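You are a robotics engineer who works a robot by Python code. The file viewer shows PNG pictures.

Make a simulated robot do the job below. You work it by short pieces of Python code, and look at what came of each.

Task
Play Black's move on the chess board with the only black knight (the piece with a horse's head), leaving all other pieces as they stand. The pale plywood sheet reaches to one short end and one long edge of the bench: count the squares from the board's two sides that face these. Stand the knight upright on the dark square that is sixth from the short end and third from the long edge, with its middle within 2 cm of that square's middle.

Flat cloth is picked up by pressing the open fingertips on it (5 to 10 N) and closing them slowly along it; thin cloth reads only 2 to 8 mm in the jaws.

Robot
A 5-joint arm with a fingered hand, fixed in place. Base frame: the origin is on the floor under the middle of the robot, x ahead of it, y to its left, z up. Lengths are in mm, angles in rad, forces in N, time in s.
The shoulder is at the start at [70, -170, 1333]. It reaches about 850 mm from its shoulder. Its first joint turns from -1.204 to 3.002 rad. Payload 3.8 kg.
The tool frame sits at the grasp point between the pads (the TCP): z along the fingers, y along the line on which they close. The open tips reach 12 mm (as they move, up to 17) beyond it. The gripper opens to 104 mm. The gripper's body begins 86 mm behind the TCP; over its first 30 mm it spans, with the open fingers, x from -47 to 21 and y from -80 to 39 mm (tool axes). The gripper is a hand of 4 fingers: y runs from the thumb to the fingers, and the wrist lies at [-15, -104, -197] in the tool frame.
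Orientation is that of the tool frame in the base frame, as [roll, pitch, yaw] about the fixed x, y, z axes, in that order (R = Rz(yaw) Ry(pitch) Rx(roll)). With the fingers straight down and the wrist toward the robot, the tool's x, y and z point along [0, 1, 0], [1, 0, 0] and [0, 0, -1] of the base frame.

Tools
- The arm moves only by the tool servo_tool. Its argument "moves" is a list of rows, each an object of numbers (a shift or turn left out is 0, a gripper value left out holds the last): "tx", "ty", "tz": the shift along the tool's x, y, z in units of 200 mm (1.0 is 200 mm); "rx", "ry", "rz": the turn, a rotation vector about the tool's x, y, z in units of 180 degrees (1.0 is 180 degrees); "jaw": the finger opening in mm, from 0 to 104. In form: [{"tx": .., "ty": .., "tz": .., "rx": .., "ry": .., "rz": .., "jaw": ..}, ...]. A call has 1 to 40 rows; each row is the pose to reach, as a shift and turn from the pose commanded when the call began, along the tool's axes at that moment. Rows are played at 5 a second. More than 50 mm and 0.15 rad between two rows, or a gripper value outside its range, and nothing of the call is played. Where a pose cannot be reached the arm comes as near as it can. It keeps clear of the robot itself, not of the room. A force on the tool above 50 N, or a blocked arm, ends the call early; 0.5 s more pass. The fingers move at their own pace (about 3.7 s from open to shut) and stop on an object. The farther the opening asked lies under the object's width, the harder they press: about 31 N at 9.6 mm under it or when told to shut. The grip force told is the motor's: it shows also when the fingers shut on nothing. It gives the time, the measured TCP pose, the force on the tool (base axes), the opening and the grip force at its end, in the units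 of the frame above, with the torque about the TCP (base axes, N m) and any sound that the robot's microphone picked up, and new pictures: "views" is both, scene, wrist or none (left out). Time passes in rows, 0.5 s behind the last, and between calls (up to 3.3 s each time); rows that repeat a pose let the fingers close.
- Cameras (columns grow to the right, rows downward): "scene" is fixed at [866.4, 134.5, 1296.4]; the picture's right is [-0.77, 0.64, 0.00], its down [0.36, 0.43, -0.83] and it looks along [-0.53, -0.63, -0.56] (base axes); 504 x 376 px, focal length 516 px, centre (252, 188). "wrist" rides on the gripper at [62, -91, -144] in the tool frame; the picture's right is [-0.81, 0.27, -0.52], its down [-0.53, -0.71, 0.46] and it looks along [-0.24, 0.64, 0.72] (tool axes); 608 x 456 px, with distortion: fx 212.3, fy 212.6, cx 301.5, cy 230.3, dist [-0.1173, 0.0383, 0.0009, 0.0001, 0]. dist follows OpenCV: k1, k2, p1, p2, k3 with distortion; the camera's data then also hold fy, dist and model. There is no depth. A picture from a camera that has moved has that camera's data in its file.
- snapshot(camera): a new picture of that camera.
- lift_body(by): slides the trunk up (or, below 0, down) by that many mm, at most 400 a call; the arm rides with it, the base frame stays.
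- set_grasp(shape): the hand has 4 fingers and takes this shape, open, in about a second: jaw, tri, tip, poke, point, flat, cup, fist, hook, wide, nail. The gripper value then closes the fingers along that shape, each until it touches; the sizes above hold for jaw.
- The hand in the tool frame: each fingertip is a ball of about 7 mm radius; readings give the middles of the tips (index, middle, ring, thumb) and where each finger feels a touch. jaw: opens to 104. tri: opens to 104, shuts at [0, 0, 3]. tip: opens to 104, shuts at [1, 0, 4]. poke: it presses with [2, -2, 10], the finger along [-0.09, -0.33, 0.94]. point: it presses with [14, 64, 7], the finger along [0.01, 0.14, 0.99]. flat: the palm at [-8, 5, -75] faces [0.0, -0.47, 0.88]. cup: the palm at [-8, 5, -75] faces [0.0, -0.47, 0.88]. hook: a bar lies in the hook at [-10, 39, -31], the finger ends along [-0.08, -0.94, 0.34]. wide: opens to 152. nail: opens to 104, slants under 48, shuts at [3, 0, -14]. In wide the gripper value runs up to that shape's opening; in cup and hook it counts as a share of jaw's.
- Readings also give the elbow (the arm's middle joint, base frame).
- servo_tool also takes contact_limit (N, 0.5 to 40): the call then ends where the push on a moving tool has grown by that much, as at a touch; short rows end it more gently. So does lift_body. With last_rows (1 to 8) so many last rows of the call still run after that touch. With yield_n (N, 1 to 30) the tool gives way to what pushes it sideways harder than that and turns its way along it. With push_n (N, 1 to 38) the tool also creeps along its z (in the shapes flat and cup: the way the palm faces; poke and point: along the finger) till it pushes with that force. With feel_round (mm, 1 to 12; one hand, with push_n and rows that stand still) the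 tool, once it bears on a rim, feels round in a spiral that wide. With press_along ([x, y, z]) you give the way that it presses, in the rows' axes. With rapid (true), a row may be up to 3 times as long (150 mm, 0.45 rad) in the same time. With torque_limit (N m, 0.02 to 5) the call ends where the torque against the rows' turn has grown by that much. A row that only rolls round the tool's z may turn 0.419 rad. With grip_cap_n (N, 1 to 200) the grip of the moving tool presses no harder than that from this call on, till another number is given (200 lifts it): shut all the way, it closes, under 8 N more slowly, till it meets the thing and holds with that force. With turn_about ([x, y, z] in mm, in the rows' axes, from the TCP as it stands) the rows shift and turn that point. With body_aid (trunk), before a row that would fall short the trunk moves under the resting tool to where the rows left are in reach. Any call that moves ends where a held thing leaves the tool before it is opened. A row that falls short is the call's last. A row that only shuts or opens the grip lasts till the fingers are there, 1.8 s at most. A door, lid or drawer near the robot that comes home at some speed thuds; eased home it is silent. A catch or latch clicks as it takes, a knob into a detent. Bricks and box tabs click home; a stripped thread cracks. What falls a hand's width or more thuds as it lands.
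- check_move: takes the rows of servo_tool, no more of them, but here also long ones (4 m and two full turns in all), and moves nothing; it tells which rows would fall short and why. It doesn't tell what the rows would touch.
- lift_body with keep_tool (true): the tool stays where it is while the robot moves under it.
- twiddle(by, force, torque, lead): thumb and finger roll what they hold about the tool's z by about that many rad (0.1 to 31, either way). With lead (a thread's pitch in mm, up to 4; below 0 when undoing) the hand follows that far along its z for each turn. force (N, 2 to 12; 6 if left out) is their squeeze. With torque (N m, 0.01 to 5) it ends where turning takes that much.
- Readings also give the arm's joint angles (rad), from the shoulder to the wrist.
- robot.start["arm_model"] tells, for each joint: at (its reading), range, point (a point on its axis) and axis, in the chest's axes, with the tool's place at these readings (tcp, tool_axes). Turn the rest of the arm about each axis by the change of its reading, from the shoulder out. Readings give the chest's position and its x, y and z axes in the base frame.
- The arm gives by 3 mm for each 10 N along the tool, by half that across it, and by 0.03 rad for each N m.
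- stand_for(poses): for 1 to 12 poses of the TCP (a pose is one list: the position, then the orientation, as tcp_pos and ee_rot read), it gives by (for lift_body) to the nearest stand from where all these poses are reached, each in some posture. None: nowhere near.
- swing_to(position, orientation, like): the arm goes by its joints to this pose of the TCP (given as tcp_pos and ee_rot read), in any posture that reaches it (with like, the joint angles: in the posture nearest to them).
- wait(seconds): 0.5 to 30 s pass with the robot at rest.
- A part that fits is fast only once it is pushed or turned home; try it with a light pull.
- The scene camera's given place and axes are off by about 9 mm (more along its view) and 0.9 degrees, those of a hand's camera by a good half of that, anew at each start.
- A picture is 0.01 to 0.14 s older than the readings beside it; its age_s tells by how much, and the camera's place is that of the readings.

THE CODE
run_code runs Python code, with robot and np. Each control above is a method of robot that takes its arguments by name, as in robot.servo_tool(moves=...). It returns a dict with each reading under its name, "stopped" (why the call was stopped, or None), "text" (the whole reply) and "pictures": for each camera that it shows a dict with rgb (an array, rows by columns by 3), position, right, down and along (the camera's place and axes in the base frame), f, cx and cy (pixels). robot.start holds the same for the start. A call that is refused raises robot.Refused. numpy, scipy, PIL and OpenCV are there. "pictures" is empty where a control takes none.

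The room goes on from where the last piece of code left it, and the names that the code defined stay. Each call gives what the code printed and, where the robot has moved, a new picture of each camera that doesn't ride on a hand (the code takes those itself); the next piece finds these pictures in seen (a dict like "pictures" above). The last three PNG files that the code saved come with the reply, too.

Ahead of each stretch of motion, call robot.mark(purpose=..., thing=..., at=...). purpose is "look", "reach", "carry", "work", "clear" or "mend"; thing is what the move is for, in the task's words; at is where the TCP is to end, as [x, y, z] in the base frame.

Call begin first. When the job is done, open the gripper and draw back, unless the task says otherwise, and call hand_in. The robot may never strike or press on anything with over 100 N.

Request:
begin()

```text
The code runs in /workdir/runs/start0.
t: 0.0
tcp_pos: [426.4, -257.5, 1008.4]
ee_rot: [3.14, 0.002, 1.572]
wrist_force: [-0.5, -1.0, -0.4]
torque: [0.0, 0.02, 0.03]
width: 103.7
gripper_force: 0.1
shape: jaw
fingertips: [[5.9, 57.8, 2.3], [-10.9, 59.5, 3.3], [-28.2, 59.3, 0.1], [0.1, -59.0, 1.9]]
joint angles: [-0.925, 2.456, 0.0, 2.346, 0.0, -0.775, 2.456]
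elbow: [297.6, -384.5, 1466.7]
trunk travel left (down, up): [-785.0, 155.0]
chest position: [-0.3, 0.6, 1332.2]
chest axes: [[1.0, -0.0002, -0.0001], [0.0002, 1.0, 0.0002], [0.0001, -0.0002, 1.0]]
at 0 s; pictures: scene
```

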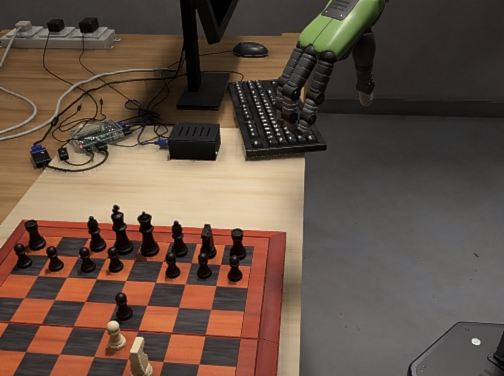

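```python
import numpy as np, cv2
from PIL import Image
print({k:(v if k!='pictures' else None) for k,v in robot.start.items()})
s=robot.snapshot(camera='scene'); w=robot.snapshot(camera='wrist')
print(s['text']); print(w['text'])
S0=s['pictures']['scene']; W0=w['pictures']['wrist']
print({k:v for k,v in S0.items() if k!='rgb'});print({k:v for k,v in W0.items() if k!='rgb'})
Image.fromarray(S0['rgb']).resize((1512,1128),Image.LANCZOS).save('s0.png')
Image.fromarray(W0['rgb']).resize((1216,912),Image.LANCZOS).save('w0.png')
```

```text
{'stopped': None, 'text': 't: 0.0\ntcp_pos: [426.4, -257.5, 1008.4]\nee_rot: [3.14, 0.002, 1.572]\nwrist_force: [-0.5, -1.0, -0.4]\ntorque: [0.0, 0.02, 0.03]\nwidth: 103.7\ngripper_force: 0.1\nshape: jaw\nfingertips: [[5.9, 57.8, 2.3], [-10.9, 59.5, 3.3], [-28.2, 59.3, 0.1], [0.1, -59.0, 1.9]]\njoint angles: [-0.925, 2.456, 0.0, 2.346, 0.0, -0.775, 2.456]\nelbow: [297.6, -384.5, 1466.7]\ntrunk travel left (down, up): [-785.0, 155.0]\nchest position: [-0.3, 0.6, 1332.2]\nchest axes: [[1.0, -0.0002, -0.0001], [0.0002, 1.0, 0.0002], [0.0001, -0.0002, 1.0]]', 't': 0.0, 'tcp_pos': [426.4, -257.5, 1008.4], 'ee_rot': [3.14, 0.002, 1.572], 'wrist_force': [-0.5, -1.0, -0.4], 'torque': [0.0, 0.02, 0.03], 'width': 103.7, 'gripper_force': 0.1, 'shape': 'jaw', 'fingertips': [[5.9, 57.8, 2.3], [-10.9, 59.5, 3.3], [-28.2, 59.3, 0.1], [0.1, -59.0, 1.9]], 'joint angles': [-0.925, 2.456, 0.0, 2.346, 0.0, -0.775, 2.456], 'elbow': [297.6, -384.5, 1466.7], 'trunk travel left (down, up)': [-785.0, 155.0], 'chest position': [-0.3, 0.6, 1332.2], 'chest axes': [[1.0, -0.0002, -0.0001], [0.0002, 1.0, 0.0002], [0.0001, -0.0002, 1.0]], 'pictures': None, 'arm_model': {'at': [-0.92555, 2.45481, 0.0, 2.3459, 0.0, -0.77545, 2.45498], 'range': [[-1.15192, 2.96706], [-0.40143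, 2.56563], [0.0, 0.0], [0.03491, 2.51327], [0.0, 0.0], [-2.00713, 2.00713], [-3.00197, 3.00197]], 'point': [[69.9, -100.1, 0.1], [69.9, -169.3, 0.1], [132.9, -233.9, 47.5], [297.5, -384.5, 134.4], [322.8, -357.7, 46.4], [322.3, -272.3, -126.4], [355.4, -272.3, -170.3]], 'axis': [[0.0, -1.0, 0.0002], [-0.6015, 0.0002, 0.7989], [0.0, 0.0, 0.0], [0.5065, 0.7734, 0.3812], [0.0, 0.0, 0.0], [0.5065, 0.7734, 0.3812], [0.6016, -0.0004, -0.7988]], 'slides': [False, False, False, False, False, False, False], 'tcp': [426.7, -257.3, -323.7], 'tool_axes': [[0.0002, 1.0, -0.0003], [1.0, -0.0002, -0.0002], [-0.0002, -0.0003, -1.0]]}}
taken
taken
{'position': array([ 866.4,  134.5, 1296.4]), 'right': array([-0.7654,  0.6435,  0.    ]), 'down': array([ 0.3634,  0.4322, -0.8253]), 'along': array([-0.5311, -0.6317, -0.5647]), 'f': 516.5, 'cx': 252.0, 'cy': 188.0, 'age_s': 0.11}
{'position': array([ 335. , -195.4, 1151.9]), 'right': array([ 0.2744, -0.8111,  0.5165]), 'down': array([-0.7138, -0.5318, -0.4557]), 'along': array([ 0.6443, -0.2437, -0.7249]), 'f': 212.3, 'cx': 301.5, 'cy': 230.3, 'fy': 212.6, 'dist': array([-1.173e-01,  3.830e-02,  9.000e-04,  1.000e-04,  0.000e+00]), 'model': 'radial', 'age_s': 0.028}
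at 0 s; pictures: s0.png, w0.png
```

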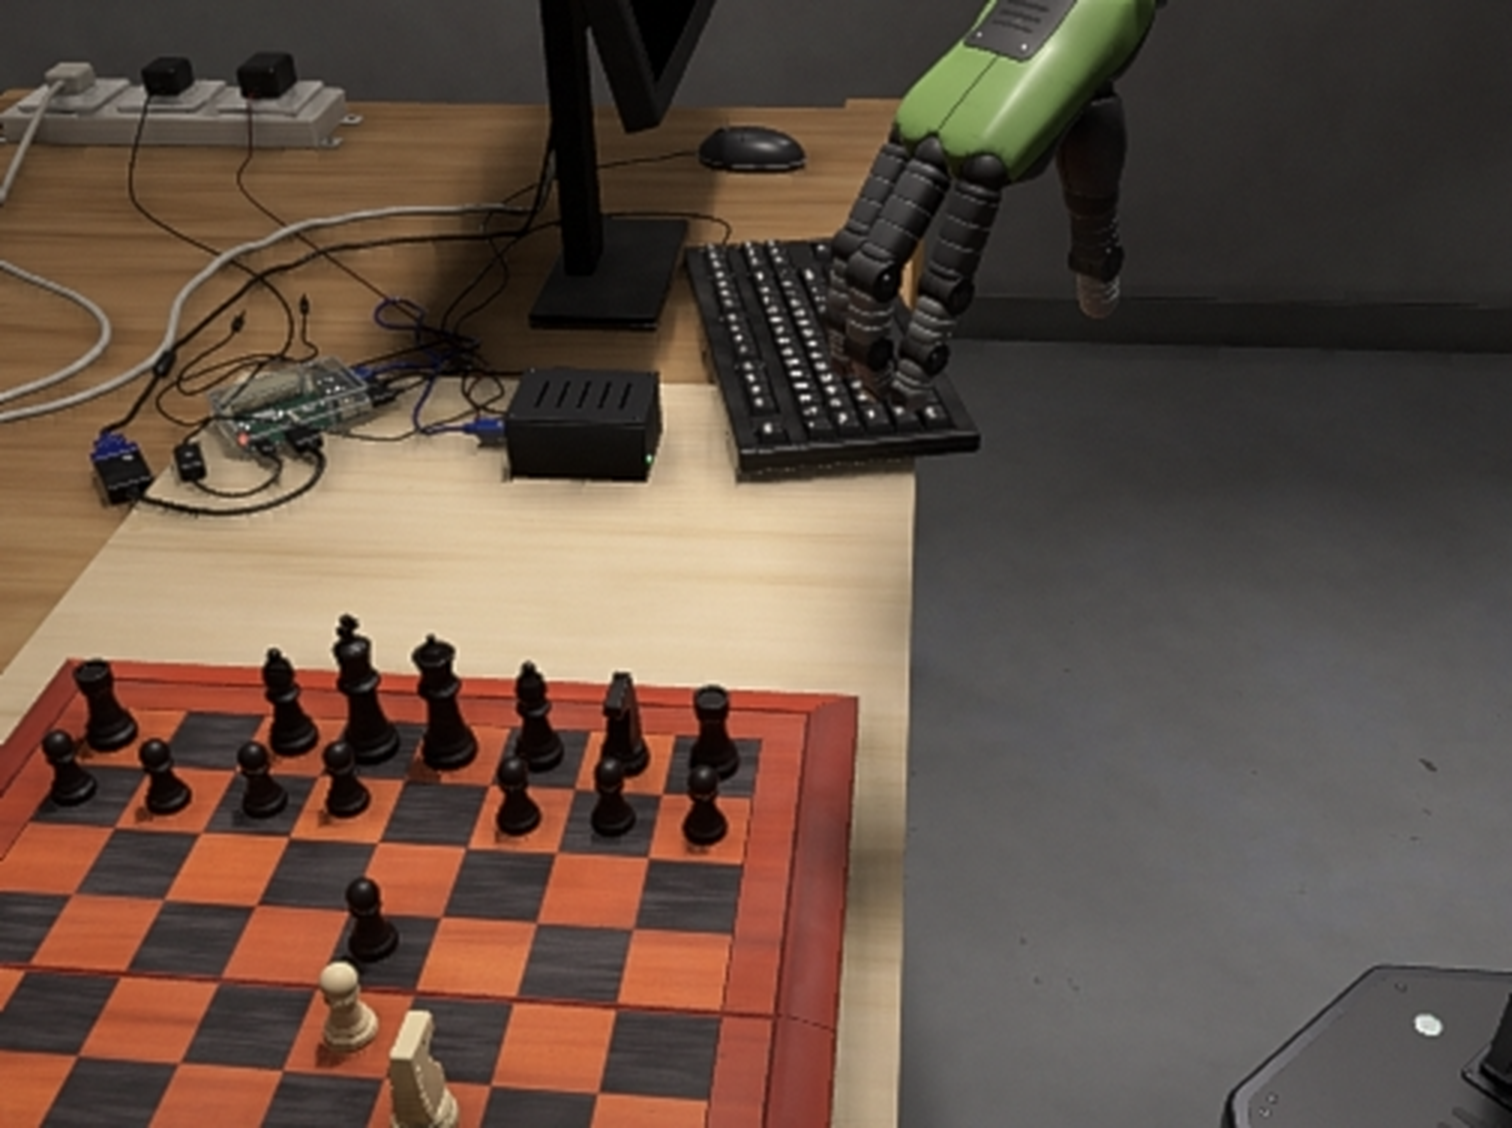

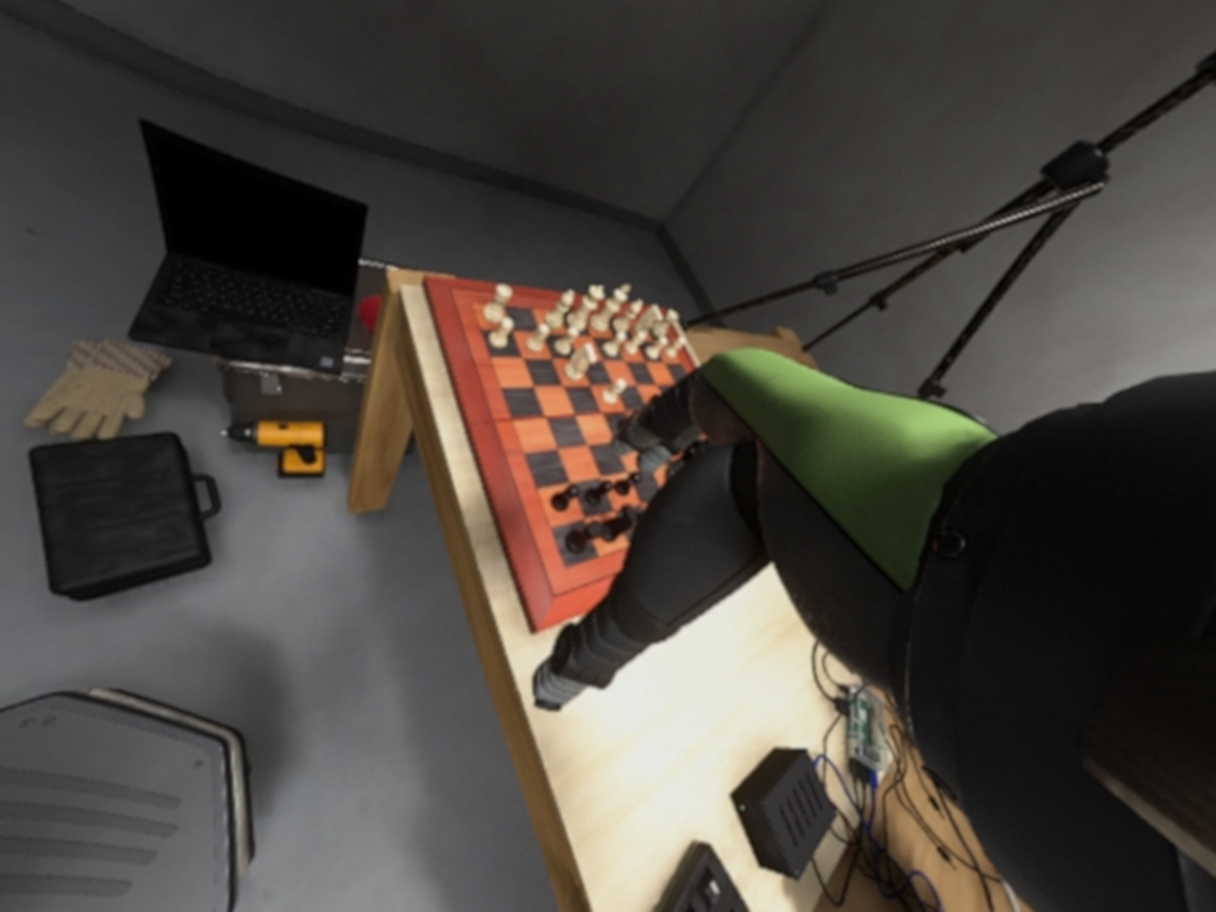

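```python
def avg(cam,n=8):
    ps=[robot.snapshot(camera=cam)['pictures'][cam] for _ in range(n)]
    p=dict(ps[-1]); p['rgb']=np.mean([q['rgb'].astype(float) for q in ps],0).round().astype(np.uint8); return p
def crop(p,x0,y0,x1,y1,k,name,g=1.0,grid=10):
    im=p['rgb'][y0:y1,x0:x1].astype(float)/255
    im=(im**g*255).astype(np.uint8)
    im=cv2.resize(im,None,fx=k,fy=k,interpolation=cv2.INTER_CUBIC)
    if grid:
        for x in range((x0//grid+1)*grid,x1,grid):
            X=int((x-x0+.5)*k); cv2.line(im,(X,0),(X,8),(0,255,0),1); cv2.putText(im,str(x),(X-12,20),0,0.4,(0,255,0),1)
        for y in range((y0//grid+1)*grid,y1,grid):
            Y=int((y-y0+.5)*k); cv2.line(im,(0,Y),(8,Y),(0,255,0),1); cv2.putText(im,str(y),(10,Y+4),0,0.4,(0,255,0),1)
    Image.fromarray(im).save(name); return im
S0=avg('scene'); W0=avg('wrist')
crop(S0,150,205,290,320,9,'a.png',0.6)
crop(W0,195,125,365,325,6,'b.png',0.8)
crop(S0,0,195,300,376,5,'c.png',0.8);
```

```text
at 0 s; pictures: a.png, b.png, c.png
```

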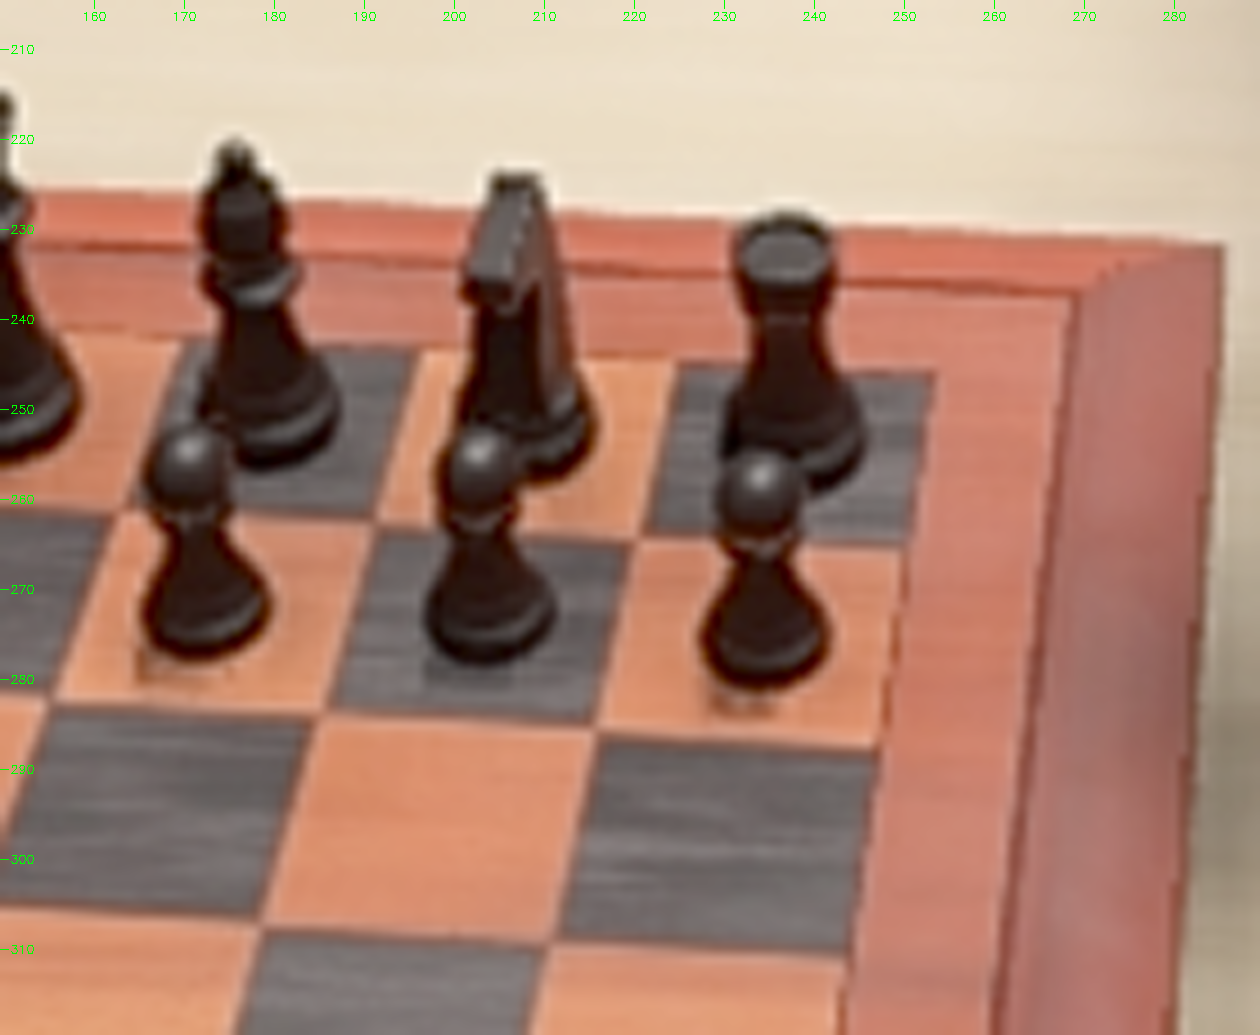

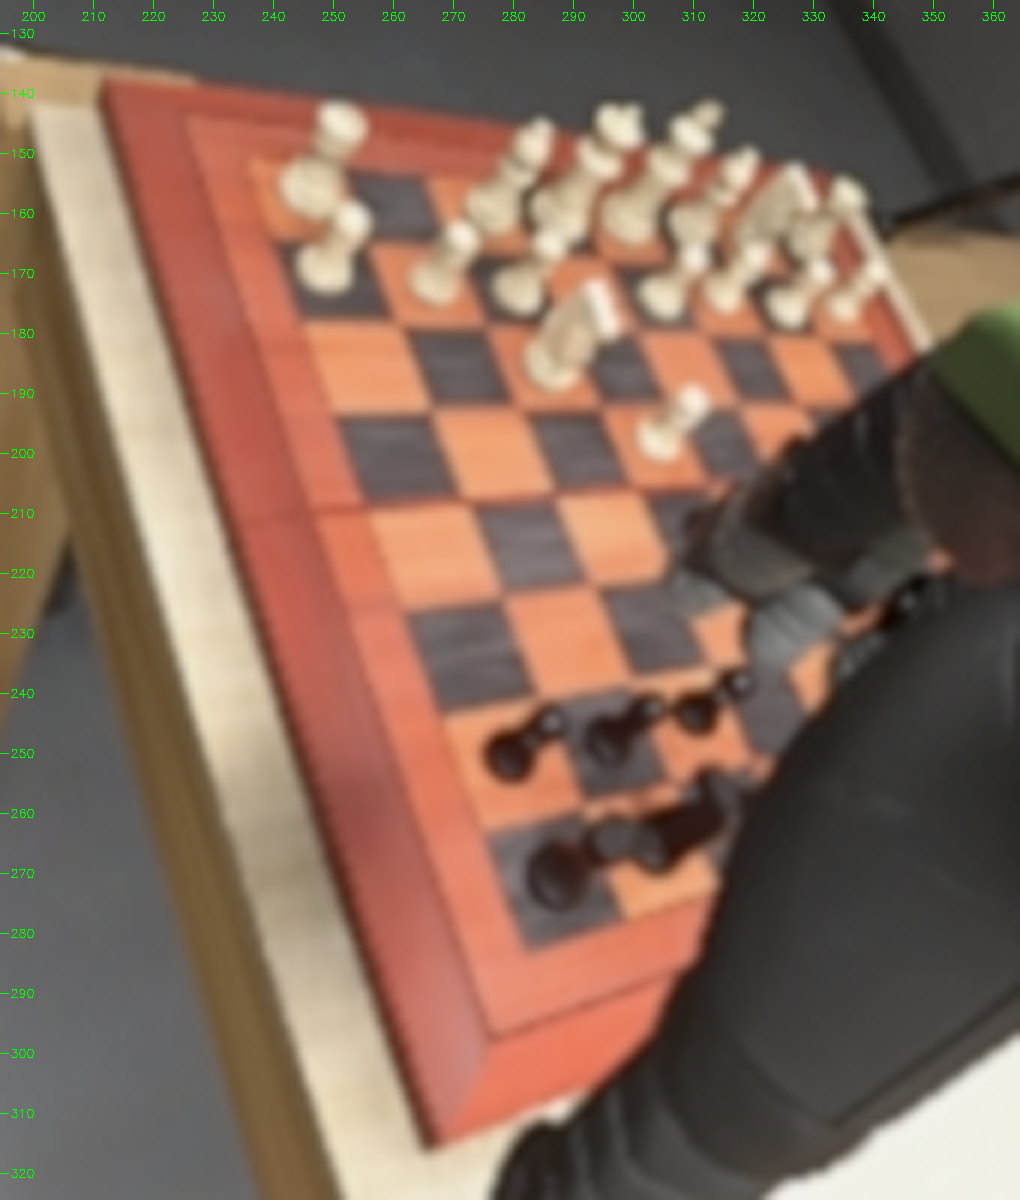

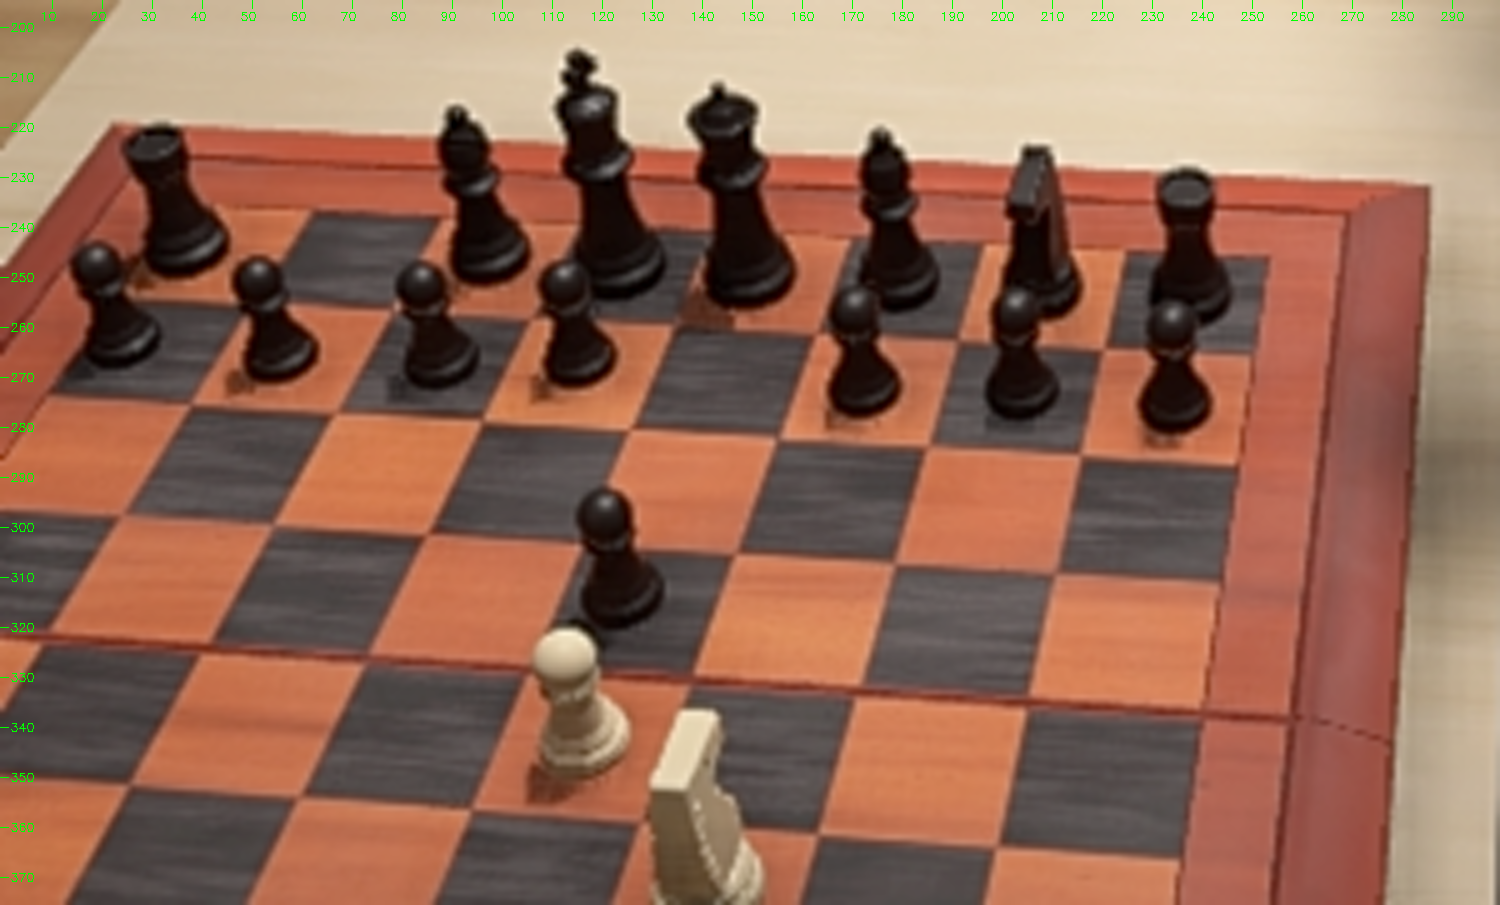

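```python
from scipy.spatial.transform import Rotation as Rot
from scipy.optimize import least_squares
def camR(p):
    M=np.array([p['right'],p['down'],p['along']]).T; u,_,v=np.linalg.svd(M); return u@v
def proj(p,P,d=np.zeros(6)):
    R=camR(p); c=np.array(p['position'])+R@d[:3]; R=R@Rot.from_rotvec(d[3:]).as_matrix()
    q=(np.atleast_2d(P)-c)@R; x=q[:,0]/q[:,2]; y=q[:,1]/q[:,2]
    if 'dist' in p:
        k1,k2,p1,p2,k3=p['dist']; r=x*x+y*y; g=1+k1*r+k2*r*r
        x,y=x*g+2*p1*x*y+p2*(r+2*x*x), y*g+p1*(r+2*y*y)+2*p2*x*y
    return np.c_[p['f']*x+p['cx'],p.get('fy',p['f'])*y+p['cy']]
def ray(p,uv,d=np.zeros(6)):
    R=camR(p); c=np.array(p['position'])+R@d[:3]; R=R@Rot.from_rotvec(d[3:]).as_matrix()
    K=np.array([[p['f'],0,p['cx']],[0,p.get('fy',p['f']),p['cy']],[0,0,1.]])
    xy=cv2.undistortPointsIter(np.array([[uv]],float),K,np.array(p.get('dist',np.zeros(5)),float),None,None,(3,50,1e-9))[0,0]
    v=R@np.r_[xy,1]; return c,v/np.linalg.norm(v)
def subpix(p,pts,w=3):
    g=p['rgb'][:,:,0].astype(np.float32)
    return cv2.cornerSubPix(g,np.array(pts,np.float32).reshape(-1,1,2),(w,w),(-1,-1),(3,50,1e-3)).reshape(-1,2).astype(float)
sc={(1,1):(1104,349),(2,1):(958,340),(1,2):(1082,456),(2,2):(928,447),(3,2):(778,439),(4,2):(630,430),(5,2):(482,420),(6,2):(335,413),(7,2):(192,404),(1,3):(1056,574),(2,3):(896,564),(3,3):(738,554),(5,3):(426,534),(6,3):(273,524),(7,3):(120,514),(1,5):(998,846),(2,5):(819,834),(4,5):(472,810),(5,5):(301,797),(6,5):(131,785)}
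wc={(1,2):(538,695),(2,2):(632,680),(1,3):(503,598),(2,3):(597,588),(1,5):(432,412),(2,5):(520,412),(3,5):(603,410),(1,6):(400,325),(2,6):(487,329),(5,6):(710,338),(6,6):(770,341),(5,5):(737,407),(1,4):(467,502),(2,4):(557,495)}
sij=np.array(list(sc)); suv0=np.array(list(sc.values()))/5-.5+[0,195]; suv=subpix(S0,suv0)
wij=np.array(list(wc)); wuv0=np.array(list(wc.values()))/6-.5+[195,125]; wuv=subpix(W0,wuv0)
print(np.abs(suv-suv0).max(),np.abs(wuv-wuv0).max())
def B(b,ij,h=0):
    ij=np.atleast_2d(ij).astype(float); x,y,z,a,s=b[:5]
    u=np.array([np.cos(a),np.sin(a),0]); v=np.array([-np.sin(a),np.cos(a),0])
    return np.array([x,y,z+h])+s*(ij[:,:1]*u+ij[:,1:]*v)
def res(x):
    b=x[:5];ds=x[5:11];dw=x[11:17]
    return np.r_[(proj(S0,B(b,sij),ds)-suv).ravel()/.3,(proj(W0,B(b,wij),dw)-wuv).ravel()/.3,ds/[4,4,7,.009,.009,.009],dw/[2.5,2.5,4,.005,.005,.005]]
r=least_squares(res,np.r_[450,-250,830,-.7,42,np.zeros(12)],x_scale='jac')
X=r.x; np.set_printoptions(precision=3,suppress=True,linewidth=150)
print(X, np.sqrt(np.diag(np.linalg.inv(r.jac.T@r.jac)))); print(r.fun)
print(B(X,[[1.5,.5],[2.5,2.5]]))
```

```text
0.4735046386718693 2.0920206705728788
[ 505.576 -312.644  801.075   -0.794   41.25    -2.483   -1.295    1.148   -0.      -0.011    0.014   -1.063   -0.002   -0.756    0.002   -0.006
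    0.002] [2.911 3.218 4.631 0.004 0.455 3.139 3.124 6.177 0.002 0.004 0.003 2.245 2.488 3.282 0.004 0.003 0.004]
[-0.193  0.324  0.12   0.701 -0.542  0.239  0.449  0.382 -0.69  -0.101 -0.693  0.042 -0.839  0.342  0.479 -0.559  0.215  0.1   -0.503 -0.399  0.66
 -0.32   1.533 -0.61  -0.466 -0.437 -0.037 -0.309  0.764 -0.226  0.022  0.076  0.827 -0.146 -0.886  0.126 -0.306  0.213 -0.02   0.547  0.637  1.267
 -3.69  -1.891  0.843  0.732  0.891  0.765 -1.313 -0.189  2.155 -0.125  0.464 -0.63  -0.502 -0.636 -0.895 -0.276  3.131 -1.233 -5.803  1.637  2.842
 -0.044  0.169  0.1    0.792  0.437 -0.621 -0.324  0.164 -0.046 -1.245  1.521 -0.425 -0.001 -0.189  0.381 -1.276  0.48 ]
[[ 563.663 -342.305  801.075]
 [ 651.41  -313.879  801.075]]
at 0 s; pictures: none, as the robot has not moved
```

```python
ds=X[5:11]
def onz(p,uv,z,d):
    c,v=ray(p,uv,d); return c+v*(z-c[2])/v[2]
def toB(P,b=None):
    b=X if b is None else b
    a=b[3]; q=np.atleast_2d(P)-b[:3]
    return np.c_[q[:,0]*np.cos(a)+q[:,1]*np.sin(a),-q[:,0]*np.sin(a)+q[:,1]*np.cos(a),q[:,2]]
def hgt(p,uv,xy,d):
    c,v=ray(p,uv,d); t=((xy[:2]-c[:2])@v[:2])/(v[:2]@v[:2]); return c+v*t
A=lambda x,y:(x/9-.5+150,y/9-.5+205)
for n,base,top in [('knight',(527,432),(515,178)),('rook',(793,443),(785,250)),('bishop',(270,415),(235,140)),('pawn',(490,615),(480,430))]:
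    P=onz(S0,A(*base),X[2]+1,ds); T=hgt(S0,A(*top),P,ds); print(n,P,toB(P),toB(T))
am=robot.start['arm_model']; q0=np.array(am['at']); pts=np.array(am['point']); axs=np.array(am['axis']); rng=np.array(am['range'])
J=[0,1,3,5,6]
def fk(q,zc=1332.2,full=False):
    R=np.eye(3);t=np.zeros(3);ps=[]
    for k,i in enumerate(J):
        ps.append(R@pts[i]+t+[0,0,zc])
        Ri=Rot.from_rotvec(axs[i]/np.linalg.norm(axs[i])*(q[k]-q0[i])).as_matrix()
        t=t+R@(pts[i]-Ri@pts[i]); R=R@Ri
    P=R@np.array(am['tcp'])+t+[0,0,zc]; RR=R@np.array(am['tool_axes']).T
    return (P,RR,ps) if full else (P,RR)
def Rdown(yaw): # yaw of tool y
    y=np.array([np.cos(yaw),np.sin(yaw),0]); z=np.array([0,0,-1.]); return np.c_[np.cross(y,z),y,z]
def ik(P,R,zc=None,qi=None,w=200):
    qi=q0[J] if qi is None else qi
    def f(x):
        p,r=fk(x[:5],x[5] if zc is None else zc)
        return np.r_[p-P,w*Rot.from_matrix(r@R.T).as_rotvec()]
    r=least_squares(f,np.r_[qi,1300],bounds=(np.r_[rng[J,0],550],np.r_[rng[J,1],1487]),x_scale=[1,1,1,1,1,300])
    return r.x,r.fun/np.r_[1,1,1,w,w,w]
for yaw in [45,20,0,-10,-20,-30,-45,-60]:
    for P in ([564,-342,842],[651,-314,842]):
        print(yaw,*ik(np.array(P),Rdown(np.radians(yaw))))
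```

```text
knight [ 562.517 -343.843  802.075] [[62.168 18.73   1.   ]] [[60.666 18.392 52.476]]
rook [ 532.112 -313.836  802.075] [[19.454 18.087  1.   ]] [[19.37  18.074 40.512]]
bishop [ 591.299 -374.384  802.075] [[104.125  17.841   1.   ]] [[104.091  17.83   56.928]]
pawn [ 591.363 -313.652  802.075] [[60.863 60.465  1.   ]] [[59.763 60.2   38.178]]
45 [ -0.488   2.482   1.425   0.842   1.934 898.355] [-5.745 -1.36  -0.    -0.03  -0.008 -0.019]
45 [ -0.552   2.566   1.468   0.586   1.991 917.915] [-51.711 -24.757  -0.001  -0.135  -0.098  -0.132]
20 [  -0.716    2.413    1.693    0.192    2.156 1057.49 ] [-0.  0.  0. -0.  0. -0.]
20 [ -0.596   2.566   1.52    0.373   2.342 939.633] [-32.427 -20.317  -0.     -0.006  -0.079  -0.049]
0 [  -0.925    2.501    1.765   -0.194    2.501 1137.955] [-0. -0.  0. -0.  0. -0.]
0 [  -0.713    2.566    1.59     0.123    2.598 1001.076] [-23.034 -20.461  -0.      0.077  -0.092   0.028]
-10 [  -1.066    2.566    1.747   -0.345    2.713 1183.457] [-0.979 -1.383 -0.     0.011 -0.008  0.007]
-10 [  -0.786    2.566    1.62    -0.006    2.729 1037.064] [-22.562 -22.984   0.      0.113  -0.11    0.065]
-20 [  -1.124    2.566    1.747   -0.428    2.864 1202.656] [-4.795 -6.933  0.     0.057 -0.043  0.042]
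-20 [  -0.858    2.566    1.637   -0.11     2.864 1068.895] [-23.9   -26.738   0.      0.152  -0.136   0.104]
-30 [  -1.152    2.566    1.75    -0.476    3.002 1210.397] [-5.451 -7.976  0.     0.109 -0.088  0.098]
-30 [  -0.923    2.566    1.64    -0.186    3.002 1096.202] [-26.17  -31.133   0.      0.192  -0.166   0.148]
-45 [  -1.126    2.497    1.805   -0.552    3.002 1204.972] [-16.593 -21.484   0.      0.103  -0.151   0.293]
-45 [  -0.971    2.566    1.662   -0.291    3.002 1116.839] [-30.169 -37.941   0.      0.126  -0.207   0.388]
-60 [  -1.039    2.371    1.909   -0.65     3.002 1182.031] [-31.183 -33.104   0.      0.112  -0.265   0.444]
-60 [  -0.986    2.547    1.699   -0.387    3.002 1124.939] [-35.869 -45.044  -0.      0.068  -0.254   0.618]
at 0 s; pictures: none, as the robot has not moved
```

```python
import time
def Rt(yaw,phi,psi): # phi about tool y, psi about tool x
    return Rdown(np.radians(yaw))@Rot.from_euler('y',phi,degrees=True).as_matrix()@Rot.from_euler('x',psi,degrees=True).as_matrix()
# vectorised sampling
def fkv(Q):
    n=len(Q);R=np.tile(np.eye(3),(n,1,1));t=np.zeros((n,3))
    for k,i in enumerate(J):
        Ri=Rot.from_rotvec(np.outer(Q[:,k]-q0[i],axs[i]/np.linalg.norm(axs[i]))).as_matrix()
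        t=t+np.einsum('nij,nj->ni',R,pts[i]-Ri@pts[i]); R=R@Ri
    return R@np.array(am['tcp'])+t, R@np.array(am['tool_axes']).T
rg=np.random.default_rng(0)
t0=time.time()
def samp(xy,n=60000):
    Q=rg.uniform(rng[J,0],rng[J,1],(n,5))
    for it in range(8):
        P,_=fkv(Q); e=xy-P[:,:2]
        Jm=np.stack([(fkv(Q+1e-4*np.eye(5)[k])[0][:,:2]-P[:,:2])/1e-4 for k in range(5)],2)
        dq=np.einsum('nji,nj->ni',Jm,np.linalg.solve(Jm@Jm.transpose(0,2,1)+100*np.eye(2),e[...,None])[...,0])
        Q=np.clip(Q+np.clip(dq,-.5,.5),rng[J,0],rng[J,1])
    P,R=fkv(Q); ok=np.linalg.norm(xy-P[:,:2],axis=1)<2
    return Q[ok],P[ok],R[ok]
for xy in ([563,-344],[651,-314]):
    Q,P,R=samp(np.array(xy))
    zc=845-P[:,2]; tilt=np.degrees(np.arccos(-R[:,2,2])); yaw=np.degrees(np.arctan2(R[:,1,1],R[:,0,1]))
    print(xy,len(Q),time.time()-t0)
    for y0 in range(-180,180,15):
        m=(abs(yaw-y0)<7.5)&(zc>550)&(zc<1487)&(tilt<60)
        if m.any():
            k=np.where(m)[0][np.argmin(tilt[m])]; print(y0,m.sum(),round(tilt[k]),Q[k],round(zc[k]),R[k,:,2],R[k,:,1])
```

```text
[563, -344] 53573 3.006077766418457
-180 52 8 [ 1.173  0.284  0.269 -2.007  2.742] 1212 [ 0.086  0.109 -0.99 ] [-0.993 -0.067 -0.093]
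-165 115 10 [ 1.054  0.277  0.4   -1.964  2.635] 1249 [ 0.122  0.135 -0.983] [-0.972 -0.182 -0.146]
-150 150 15 [ 0.865  0.278  0.706 -1.963  2.437] 1275 [ 0.179  0.188 -0.966] [-0.889 -0.39  -0.241]
-135 179 19 [ 0.738  0.297  1.004 -2.007  2.181] 1261 [ 0.2    0.26  -0.945] [-0.726 -0.607 -0.321]
-120 185 21 [ 0.706  0.306  1.032 -1.946  1.937] 1270 [ 0.136  0.337 -0.932] [-0.555 -0.753 -0.353]
-105 222 21 [ 0.579  0.362  1.525 -2.007  1.594] 1191 [ 0.183  0.309 -0.933] [-0.133 -0.933 -0.335]
-90 282 19 [ 0.618  0.359  1.433 -1.969  1.255] 1199 [-0.026  0.328 -0.944] [ 0.118 -0.937 -0.328]
-75 415 14 [ 0.483  0.371  1.588 -1.793  1.105] 1212 [ 0.027  0.237 -0.971] [ 0.369 -0.905 -0.211]
-60 615 6 [ 0.6    0.408  1.787 -1.965  0.793] 1105 [ 0.004  0.111 -0.994] [ 0.598 -0.797 -0.086]
-45 734 1 [ 0.451  0.396  1.788 -1.723  0.577] 1162 [-0.017 -0.017 -1.   ] [ 0.787 -0.617 -0.003]
-30 816 0 [ 0.284  0.294  1.155 -0.867  0.477] 1407 [-0.006 -0.002 -1.   ] [ 0.888 -0.46  -0.005]
-15 1053 2 [ 0.356  0.26   0.804 -0.537  0.351] 1470 [ 0.014 -0.037 -0.999] [ 0.931 -0.364  0.027]
0 985 1 [ 2.391  0.33   0.035 -1.817 -0.398] 606 [-0.023  0.009 -1.   ] [ 0.995  0.1   -0.022]
15 997 4 [-0.751  2.409  1.765  0.011  2.158] 1083 [ 0.046 -0.045 -0.998] [0.958 0.286 0.031]
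30 910 2 [-0.411  2.566  1.236  1.032  2.231] 802 [-0.026  0.034 -0.999] [ 0.844  0.536 -0.004]
45 582 4 [-0.366  2.566  1.261  1.008  2.106] 788 [ 0.061 -0.027 -0.998] [0.786 0.617 0.032]
60 448 11 [-0.507  2.566  1.332  0.988  1.669] 878 [ 0.079 -0.183 -0.98 ] [ 0.498  0.859 -0.12 ]
75 373 19 [-0.577  2.528  1.463  0.832  1.302] 949 [ 0.225 -0.239 -0.945] [ 0.252  0.951 -0.18 ]
90 279 26 [-0.536  2.539  1.431  0.949  1.012] 921 [ 0.374 -0.217 -0.902] [-0.017  0.97  -0.241]
105 200 29 [-0.743  2.552  1.46   0.858  0.608] 1023 [ 0.447 -0.186 -0.875] [-0.332  0.874 -0.355]
120 165 31 [ 1.439  0.255  0.046 -1.999 -2.214] 1107 [-0.199 -0.475 -0.857] [-0.532  0.787 -0.313]
135 156 19 [ 1.41   0.263  0.035 -2.007 -2.636] 1130 [-0.061 -0.326 -0.943] [-0.783  0.602 -0.158]
150 140 11 [ 1.394  0.274  0.035 -2.007 -2.906] 1142 [ 0.008 -0.197 -0.98 ] [-0.895  0.437 -0.095]
165 90 4 [ 1.289  0.282  0.128 -2.007  2.995] 1180 [ 0.062 -0.006 -0.998] [-0.987  0.149 -0.062]
[651, -314] 47581 6.263974905014038
-180 30 21 [ 1.351  0.223  0.297 -1.935  2.811] 1116 [ 0.35   0.077 -0.934] [-0.931 -0.077 -0.356]
-165 82 22 [ 1.359  0.229  0.286 -1.933  2.705] 1115 [ 0.34   0.138 -0.93 ] [-0.92  -0.154 -0.36 ]
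-150 127 24 [ 1.15   0.225  0.454 -1.822  2.496] 1194 [ 0.356  0.212 -0.91 ] [-0.839 -0.356 -0.411]
-135 135 27 [ 1.052  0.239  0.672 -1.875  2.22 ] 1189 [ 0.323  0.318 -0.892] [-0.692 -0.563 -0.451]
-120 141 29 [ 0.95   0.241  0.749 -1.766  2.027] 1225 [ 0.302  0.37  -0.879] [-0.53  -0.701 -0.477]
-105 167 29 [ 0.894  0.251  0.824 -1.702  1.73 ] 1233 [ 0.209  0.431 -0.878] [-0.276 -0.835 -0.476]
-90 222 26 [ 0.778  0.271  1.147 -1.708  1.389] 1198 [ 0.162  0.404 -0.9  ] [ 0.108 -0.914 -0.391]
-75 415 21 [ 0.727  0.279  1.258 -1.649  1.137] 1189 [ 0.109  0.348 -0.931] [ 0.366 -0.885 -0.288]
-60 724 15 [ 0.687  0.286  1.369 -1.597  0.886] 1173 [ 0.078  0.252 -0.965] [ 0.591 -0.791 -0.159]
-45 1003 6 [ 0.829  0.295  1.486 -1.77   0.526] 1071 [ 0.014  0.108 -0.994] [ 0.792 -0.608 -0.055]
-30 889 1 [ 0.707  0.282  1.464 -1.59   0.386] 1135 [-0.006  0.017 -1.   ] [ 0.877 -0.48  -0.013]
-15 831 0 [ 0.548  0.231  1.    -0.934  0.323] 1340 [ 0.004 -0.005 -1.   ] [ 0.928 -0.373  0.006]
0 782 1 [ 2.095  0.251  0.314 -1.748 -0.214] 664 [ 0.011 -0.006 -1.   ] [ 0.999 -0.048  0.012]
15 734 6 [ 2.207  0.248  0.043 -1.609 -0.42 ] 675 [ 0.002 -0.104 -0.995] [ 0.991  0.136 -0.012]
30 722 16 [ 2.178  0.23   0.053 -1.643 -0.726] 690 [ 0.005 -0.283 -0.959] [ 0.917  0.383 -0.108]
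45 363 26 [ 2.069  0.214  0.09  -1.745 -1.048] 747 [-0.043 -0.432 -0.901] [ 0.729  0.602 -0.324]
60 209 31 [ 2.015  0.203  0.117 -1.805 -1.28 ] 771 [-0.007 -0.511 -0.859] [ 0.547  0.718 -0.431]
75 132 34 [ 1.918  0.195  0.112 -1.861 -1.546] 828 [ 0.012 -0.56  -0.829] [ 0.268  0.8   -0.537]
90 103 35 [ 1.815  0.189  0.112 -1.913 -1.888] 888 [ 0.094 -0.562 -0.822] [-0.097  0.817 -0.569]
105 104 34 [ 1.834  0.19   0.085 -1.943 -2.143] 884 [ 0.213 -0.513 -0.831] [-0.314  0.77  -0.556]
120 98 31 [ 1.521  0.18   0.078 -1.78  -2.305] 1072 [ 0.168 -0.493 -0.854] [-0.518  0.692 -0.502]
135 96 27 [ 1.602  0.192  0.121 -1.932 -2.563] 1011 [ 0.258 -0.38  -0.888] [-0.681  0.581 -0.447]
150 82 23 [ 1.525  0.203  0.138 -1.925 -2.91 ] 1055 [ 0.322 -0.216 -0.922] [-0.852  0.358 -0.382]
165 52 27 [ 1.278  0.182  0.165 -1.65  -2.903] 1198 [ 0.373 -0.258 -0.891] [-0.839  0.316 -0.443]
at 0 s; pictures: none, as the robot has not moved
```

```python
u=np.array([np.cos(X[3]),np.sin(X[3]),0]); v=np.array([-u[1],u[0],0])
SS={}
for xy in ([563,-344],[651,-314]):
    Q,P,R=samp(np.array(xy),250000); SS[xy[0]]=(Q,P,R)
    zc=845-P[:,2]; tilt=np.degrees(np.arccos(-R[:,2,2])); yaw=np.degrees(np.arctan2(R[:,1,1],R[:,0,1])); el=np.degrees(np.arcsin(R[:,2,1]))
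    print(xy,len(Q))
    for y0 in range(-70,70,10):
        m=(abs(yaw-y0)<5)&(zc>550)&(zc<1487)&(tilt<80)&(Q[:,1]>1.5)&(abs(el)<10)
        if m.any():
            k=np.where(m)[0][np.argmin(tilt[m])]; print(y0,m.sum(),round(tilt[k]),Q[k],round(zc[k]),R[k,:,2],R[k,:,1])
q1=np.array([0.451,0.396,1.788,-1.723,0.577])
for s_ in np.linspace(0,1,11):
    P,R,ps=fk(q0[J]*(1-s_)+q1*s_,full=True); print(P,R[:,2],ps[2],ps[3])
for n,uv in [('mon base',(200,104)),('mon base2',(228,75)),('kb',(325,146)),('box',(195,155))]:
    print(n,onz(S0,uv,780,ds))
```

```text
[563, -344] 223018
-70 57 45 [-1.091  2.494  1.954 -0.798 -2.361] 1164 [ 0.594  0.38  -0.709] [ 0.387 -0.908 -0.162]
-60 28 36 [-1.072  2.483  1.896 -0.647 -2.606] 1173 [ 0.44   0.389 -0.809] [ 0.534 -0.838 -0.112]
-50 39 30 [-1.036  2.494  1.987 -0.866 -2.9  ] 1149 [ 0.448  0.223 -0.866] [ 0.664 -0.731  0.155]
-40 59 32 [-0.894  2.366  1.916 -0.487 -2.98 ] 1128 [ 0.336  0.402 -0.852] [ 0.715 -0.698 -0.047]
-30 149 16 [-0.974  2.471  1.901 -0.577  3.   ] 1151 [ 0.225  0.171 -0.959] [ 0.869 -0.48   0.118]
-20 287 9 [-1.019  2.514  1.815 -0.437  2.873] 1170 [ 0.102  0.115 -0.988] [ 0.939 -0.34   0.057]
-10 190 2 [-1.04   2.549  1.774 -0.37   2.702] 1178 [ 0.032  0.013 -0.999] [ 0.985 -0.173  0.029]
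0 224 5 [-0.796  2.408  1.742 -0.004  2.424] 1097 [ 0.001  0.094 -0.996] [0.998 0.06  0.006]
10 166 4 [-0.866  2.486  1.694  0.039  2.285] 1117 [-0.054 -0.045 -0.998] [ 0.973  0.223 -0.063]
20 159 3 [-0.796  2.449  1.675  0.151  2.24 ] 1089 [-0.05  -0.004 -0.999] [ 0.961  0.273 -0.049]
30 127 1 [-0.416  2.566  1.244  1.028  2.187] 807 [-0.02   0.013 -1.   ] [ 0.824  0.566 -0.009]
40 182 0 [-0.403  2.565  1.258  1.014  2.158] 805 [ 0.003 -0.001 -1.   ] [0.811 0.585 0.002]
50 224 5 [-0.484  2.483  1.445  0.801  1.864] 903 [ 0.058 -0.067 -0.996] [ 0.689  0.725 -0.009]
60 293 10 [-0.627  2.547  1.406  0.838  1.702] 956 [-0.001 -0.181 -0.983] [ 0.552  0.82  -0.152]
[651, -314] 197654
-70 1 78 [-0.579  2.566  2.023 -0.866 -2.117] 873 [ 0.887  0.412 -0.21 ] [ 0.403 -0.911 -0.084]
-60 194 52 [-0.759  2.558  1.815 -0.388 -2.382] 1005 [ 0.593  0.521 -0.614] [ 0.542 -0.822 -0.173]
-50 960 42 [-0.726  2.562  1.799 -0.361 -2.697] 995 [ 0.499  0.453 -0.739] [ 0.691 -0.722  0.024]
-40 429 37 [-0.65   2.553  1.649  0.014 -2.848] 958 [ 0.325  0.504 -0.801] [ 0.811 -0.584 -0.039]
-30 73 33 [-0.696  2.566  1.691 -0.113 -2.931] 984 [ 0.334  0.429 -0.839] [ 0.825 -0.563  0.041]
[ 426.7 -257.3 1008.5] [-0. -0. -1.] [ 297.5 -384.5 1466.6] [ 322.3 -272.3 1205.8]
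[ 480.262 -316.106 1055.824] [ 0.227 -0.086 -0.97 ] [ 241.809 -433.635 1461.624] [ 332.858 -305.694 1223.796]
[ 509.711 -380.214 1100.033] [ 0.381 -0.201 -0.902] [ 187.01  -471.607 1437.399] [ 337.642 -337.049 1236.34 ]
[ 517.724 -442.612 1131.736] [ 0.451 -0.322 -0.832] [ 139.585 -496.814 1395.772] [ 339.373 -364.237 1241.731]
[ 511.027 -495.651 1144.518] [ 0.445 -0.422 -0.79 ] [ 105.023 -508.19  1340.672] [ 341.346 -385.097 1239.578]
[ 498.713 -532.038 1136.565] [ 0.385 -0.477 -0.79 ] [  87.174 -505.253 1277.65 ] [ 346.884 -397.574 1230.999]
[ 489.916 -545.854 1111.217] [ 0.3   -0.472 -0.829] [  87.802 -488.127 1213.231] [ 358.731 -399.87  1218.592]
[ 491.467 -533.418 1076.247] [ 0.21  -0.406 -0.89 ] [ 106.375 -457.535 1154.148] [ 378.464 -390.587 1206.17 ]
[ 506.155 -493.836 1042.026] [ 0.128 -0.29  -0.948] [ 140.129 -414.767 1106.554] [ 406.032 -368.861 1198.254]
[ 532.07  -429.128 1019.066] [ 0.054 -0.151 -0.987] [ 184.395 -361.631 1075.304] [ 439.506 -334.468 1199.405]
[ 563.166 -343.904 1015.58 ] [-0.017 -0.017 -1.   ] [ 233.147 -300.369 1063.378] [ 475.096 -287.9   1213.465]
mon base [ 257.556 -798.799  780.   ]
mon base2 [ 101.206 -893.958  780.   ]
kb [ 184.36  -469.977  780.   ]
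box [ 399.6   -614.512  780.   ]
at 0 s; pictures: none, as the robot has not moved
```

```python
def ik5(P,upt,zc,qi):
    def f(q):
        p,r=fk(q,zc); return np.r_[p-P,200*(r@upt-[0,0,1])]
    r=least_squares(f,np.clip(qi,rng[J,0]+1e-4,rng[J,1]-1e-4),bounds=(rng[J,0],rng[J,1])); return r.x,np.abs(r.fun).max()
yawof=lambda R:np.degrees(np.arctan2(R[1,1],R[0,1]))
for phi in (0,8,15,22):
  for psi in (0,-5,5):
    R=Rt(-45.5,phi,psi); x,e=ik(np.array([563,-344,842]),R,qi=q1)
    print(phi,psi,R[:,2],x,np.abs(e).max().round(3))
    for P in ([563,-344,897],[651,-314,897],[651,-314,842]):
        q,e=ik5(np.array(P),R[2],x[5],x[:5]); print('     ',q,round(e,2),round(yawof(fk(q)[1]),1))
c,vv=ray(S0,(212,42),ds)
for t in (800,900,1000,1100,1200): print(c+vv*t,toB(c+vv*t))
print(toB([onz(S0,p,770,ds) for p in [(177,106),(218,107),(229,74),(193,91)]]))
crop(S0,150,0,400,170,5,'a.png',0.45);
```

```text
0 0 [ 0.  0. -1.] [   0.636    0.422    1.854   -1.986    0.623 1067.58 ] 1.913
      [ 0.73   0.42   1.875 -2.007  0.476] 8.93 -38.1
      [ 0.924  0.292  1.517 -1.837  0.292] 0.0 -27.0
      [ 0.811  0.289  1.516 -1.729  0.332] 0.0 -27.6
0 -5 [ 0.061 -0.062 -0.996] [   0.64     0.442    1.926   -1.984    0.618 1043.394] 4.353
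      [ 0.745  0.432  1.942 -2.007  0.446] 7.15 -36.1
      [ 0.921  0.298  1.597 -1.826  0.269] 0.0 -25.4
      [ 0.801  0.298  1.604 -1.719  0.31 ] 0.0 -25.8
0 5 [-0.061  0.062 -0.996] [   0.515    0.389    1.727   -1.822    0.673 1154.246] 0.0
      [ 0.621  0.402  1.77  -1.967  0.644] 0.0 -46.4
      [ 0.813  0.28   1.412 -1.717  0.367] 0.0 -29.9
      [ 0.728  0.272  1.364 -1.586  0.389] 0.0 -29.7
8 0 [ 0.099  0.098 -0.99 ] [   0.264    0.374    1.62    -1.339    0.844 1272.222] 0.0
      [ 0.323  0.396  1.736 -1.529  0.871] 0.0 -48.6
      [ 0.562  0.277  1.382 -1.34   0.618] 0.0 -37.0
      [ 0.525  0.262  1.25  -1.166  0.605] 0.0 -35.5
8 -5 [ 0.16   0.035 -0.986] [   0.364    0.43     1.885   -1.638    0.821 1153.347] 0.0
      [ 0.477  0.441  1.939 -1.807  0.801] 0.0 -48.1
      [ 0.67   0.306  1.608 -1.59   0.564] 0.0 -35.9
      [ 0.581  0.298  1.551 -1.444  0.578] 0.0 -35.0
8 5 [ 0.038  0.159 -0.986] [   0.299    0.305    1.173   -0.985    0.817 1395.274] 0.0
      [ 0.288  0.333  1.381 -1.199  0.874] 0.0 -48.1
      [ 0.586  0.238  0.938 -0.995  0.629] 0.0 -37.5
      [ 0.666  0.22   0.597 -0.724  0.581] 0.0 -35.3
15 0 [ 0.185  0.181 -0.966] [   0.222    0.313    1.183   -0.787    0.911 1406.969] 0.0
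      [ 0.196  0.345  1.408 -1.003  0.968] 0.0 -48.2
      [ 0.491  0.245  1.002 -0.845  0.762] 0.0 -41.1
      [ 0.572  0.224  0.664 -0.58   0.717] 0.0 -39.3
15 -5 [ 0.245  0.119 -0.962] [   0.17     0.4      1.673   -1.177    0.965 1274.488] 0.0
      [ 0.223  0.425  1.802 -1.377  0.997] 0.0 -50.0
      [ 0.469  0.294  1.467 -1.222  0.761] 0.0 -41.1
      [ 0.435  0.277  1.328 -1.041  0.745] 0.0 -39.5
15 5 [ 0.123  0.243 -0.962] [   0.417    0.261    0.613   -0.463    0.842 1487.   ] 1.459
      [ 0.29   0.294  1.029 -0.781  0.974] 0.0 -50.6
      [ 0.78   0.214  0.195 -0.386  0.735] 2.53 -42.5
      [ 0.702  0.206  0.194 -0.265  0.743] 26.08 -41.4
22 0 [ 0.267  0.263 -0.927] [   0.342    0.267    0.656   -0.298    0.937 1487.   ] 1.351
      [ 0.213  0.305  1.066 -0.605  1.044] 0.0 -50.0
      [ 0.623  0.219  0.429 -0.345  0.857] 0.0 -45.2
      [ 0.666  0.208  0.192 -0.131  0.834] 24.02 -44.1
22 -5 [ 0.327  0.199 -0.924] [   0.123    0.353    1.367   -0.751    1.036 1369.619] 0.0
      [ 0.113  0.39   1.569 -0.959  1.092] 0.0 -50.0
      [ 0.391  0.271  1.221 -0.847  0.892] 0.0 -44.6
      [ 0.423  0.248  0.979 -0.629  0.857] 0.0 -43.0
22 5 [ 0.205  0.324 -0.924] [   0.366    0.261    0.649   -0.367    0.925 1487.   ] 4.438
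      [ 0.242  0.301  1.057 -0.703  1.137] 0.0 -55.9
      [ 0.689  0.218  0.332 -0.386  0.925] 0.0 -49.5
      [ 0.681  0.209  0.193 -0.208  0.916] 24.56 -48.4
[ 430.573 -488.874 1043.188] [[  73.079 -177.036  242.113]]
[ 375.992 -566.435 1011.484] [[  90.119 -270.334  210.409]]
[ 321.411 -643.997  979.779] [[ 107.159 -363.632  178.705]]
[ 266.83  -721.558  948.075] [[ 124.199 -456.93   147.001]]
[ 212.249 -799.119  916.371] [[ 141.239 -550.228  115.297]]
[[ 229.929 -524.648  -31.075]
 [ 132.005 -525.03   -31.075]
 [ 133.031 -727.419  -31.075]
 [ 208.437 -612.412  -31.075]]
at 0 s; pictures: a.png
```

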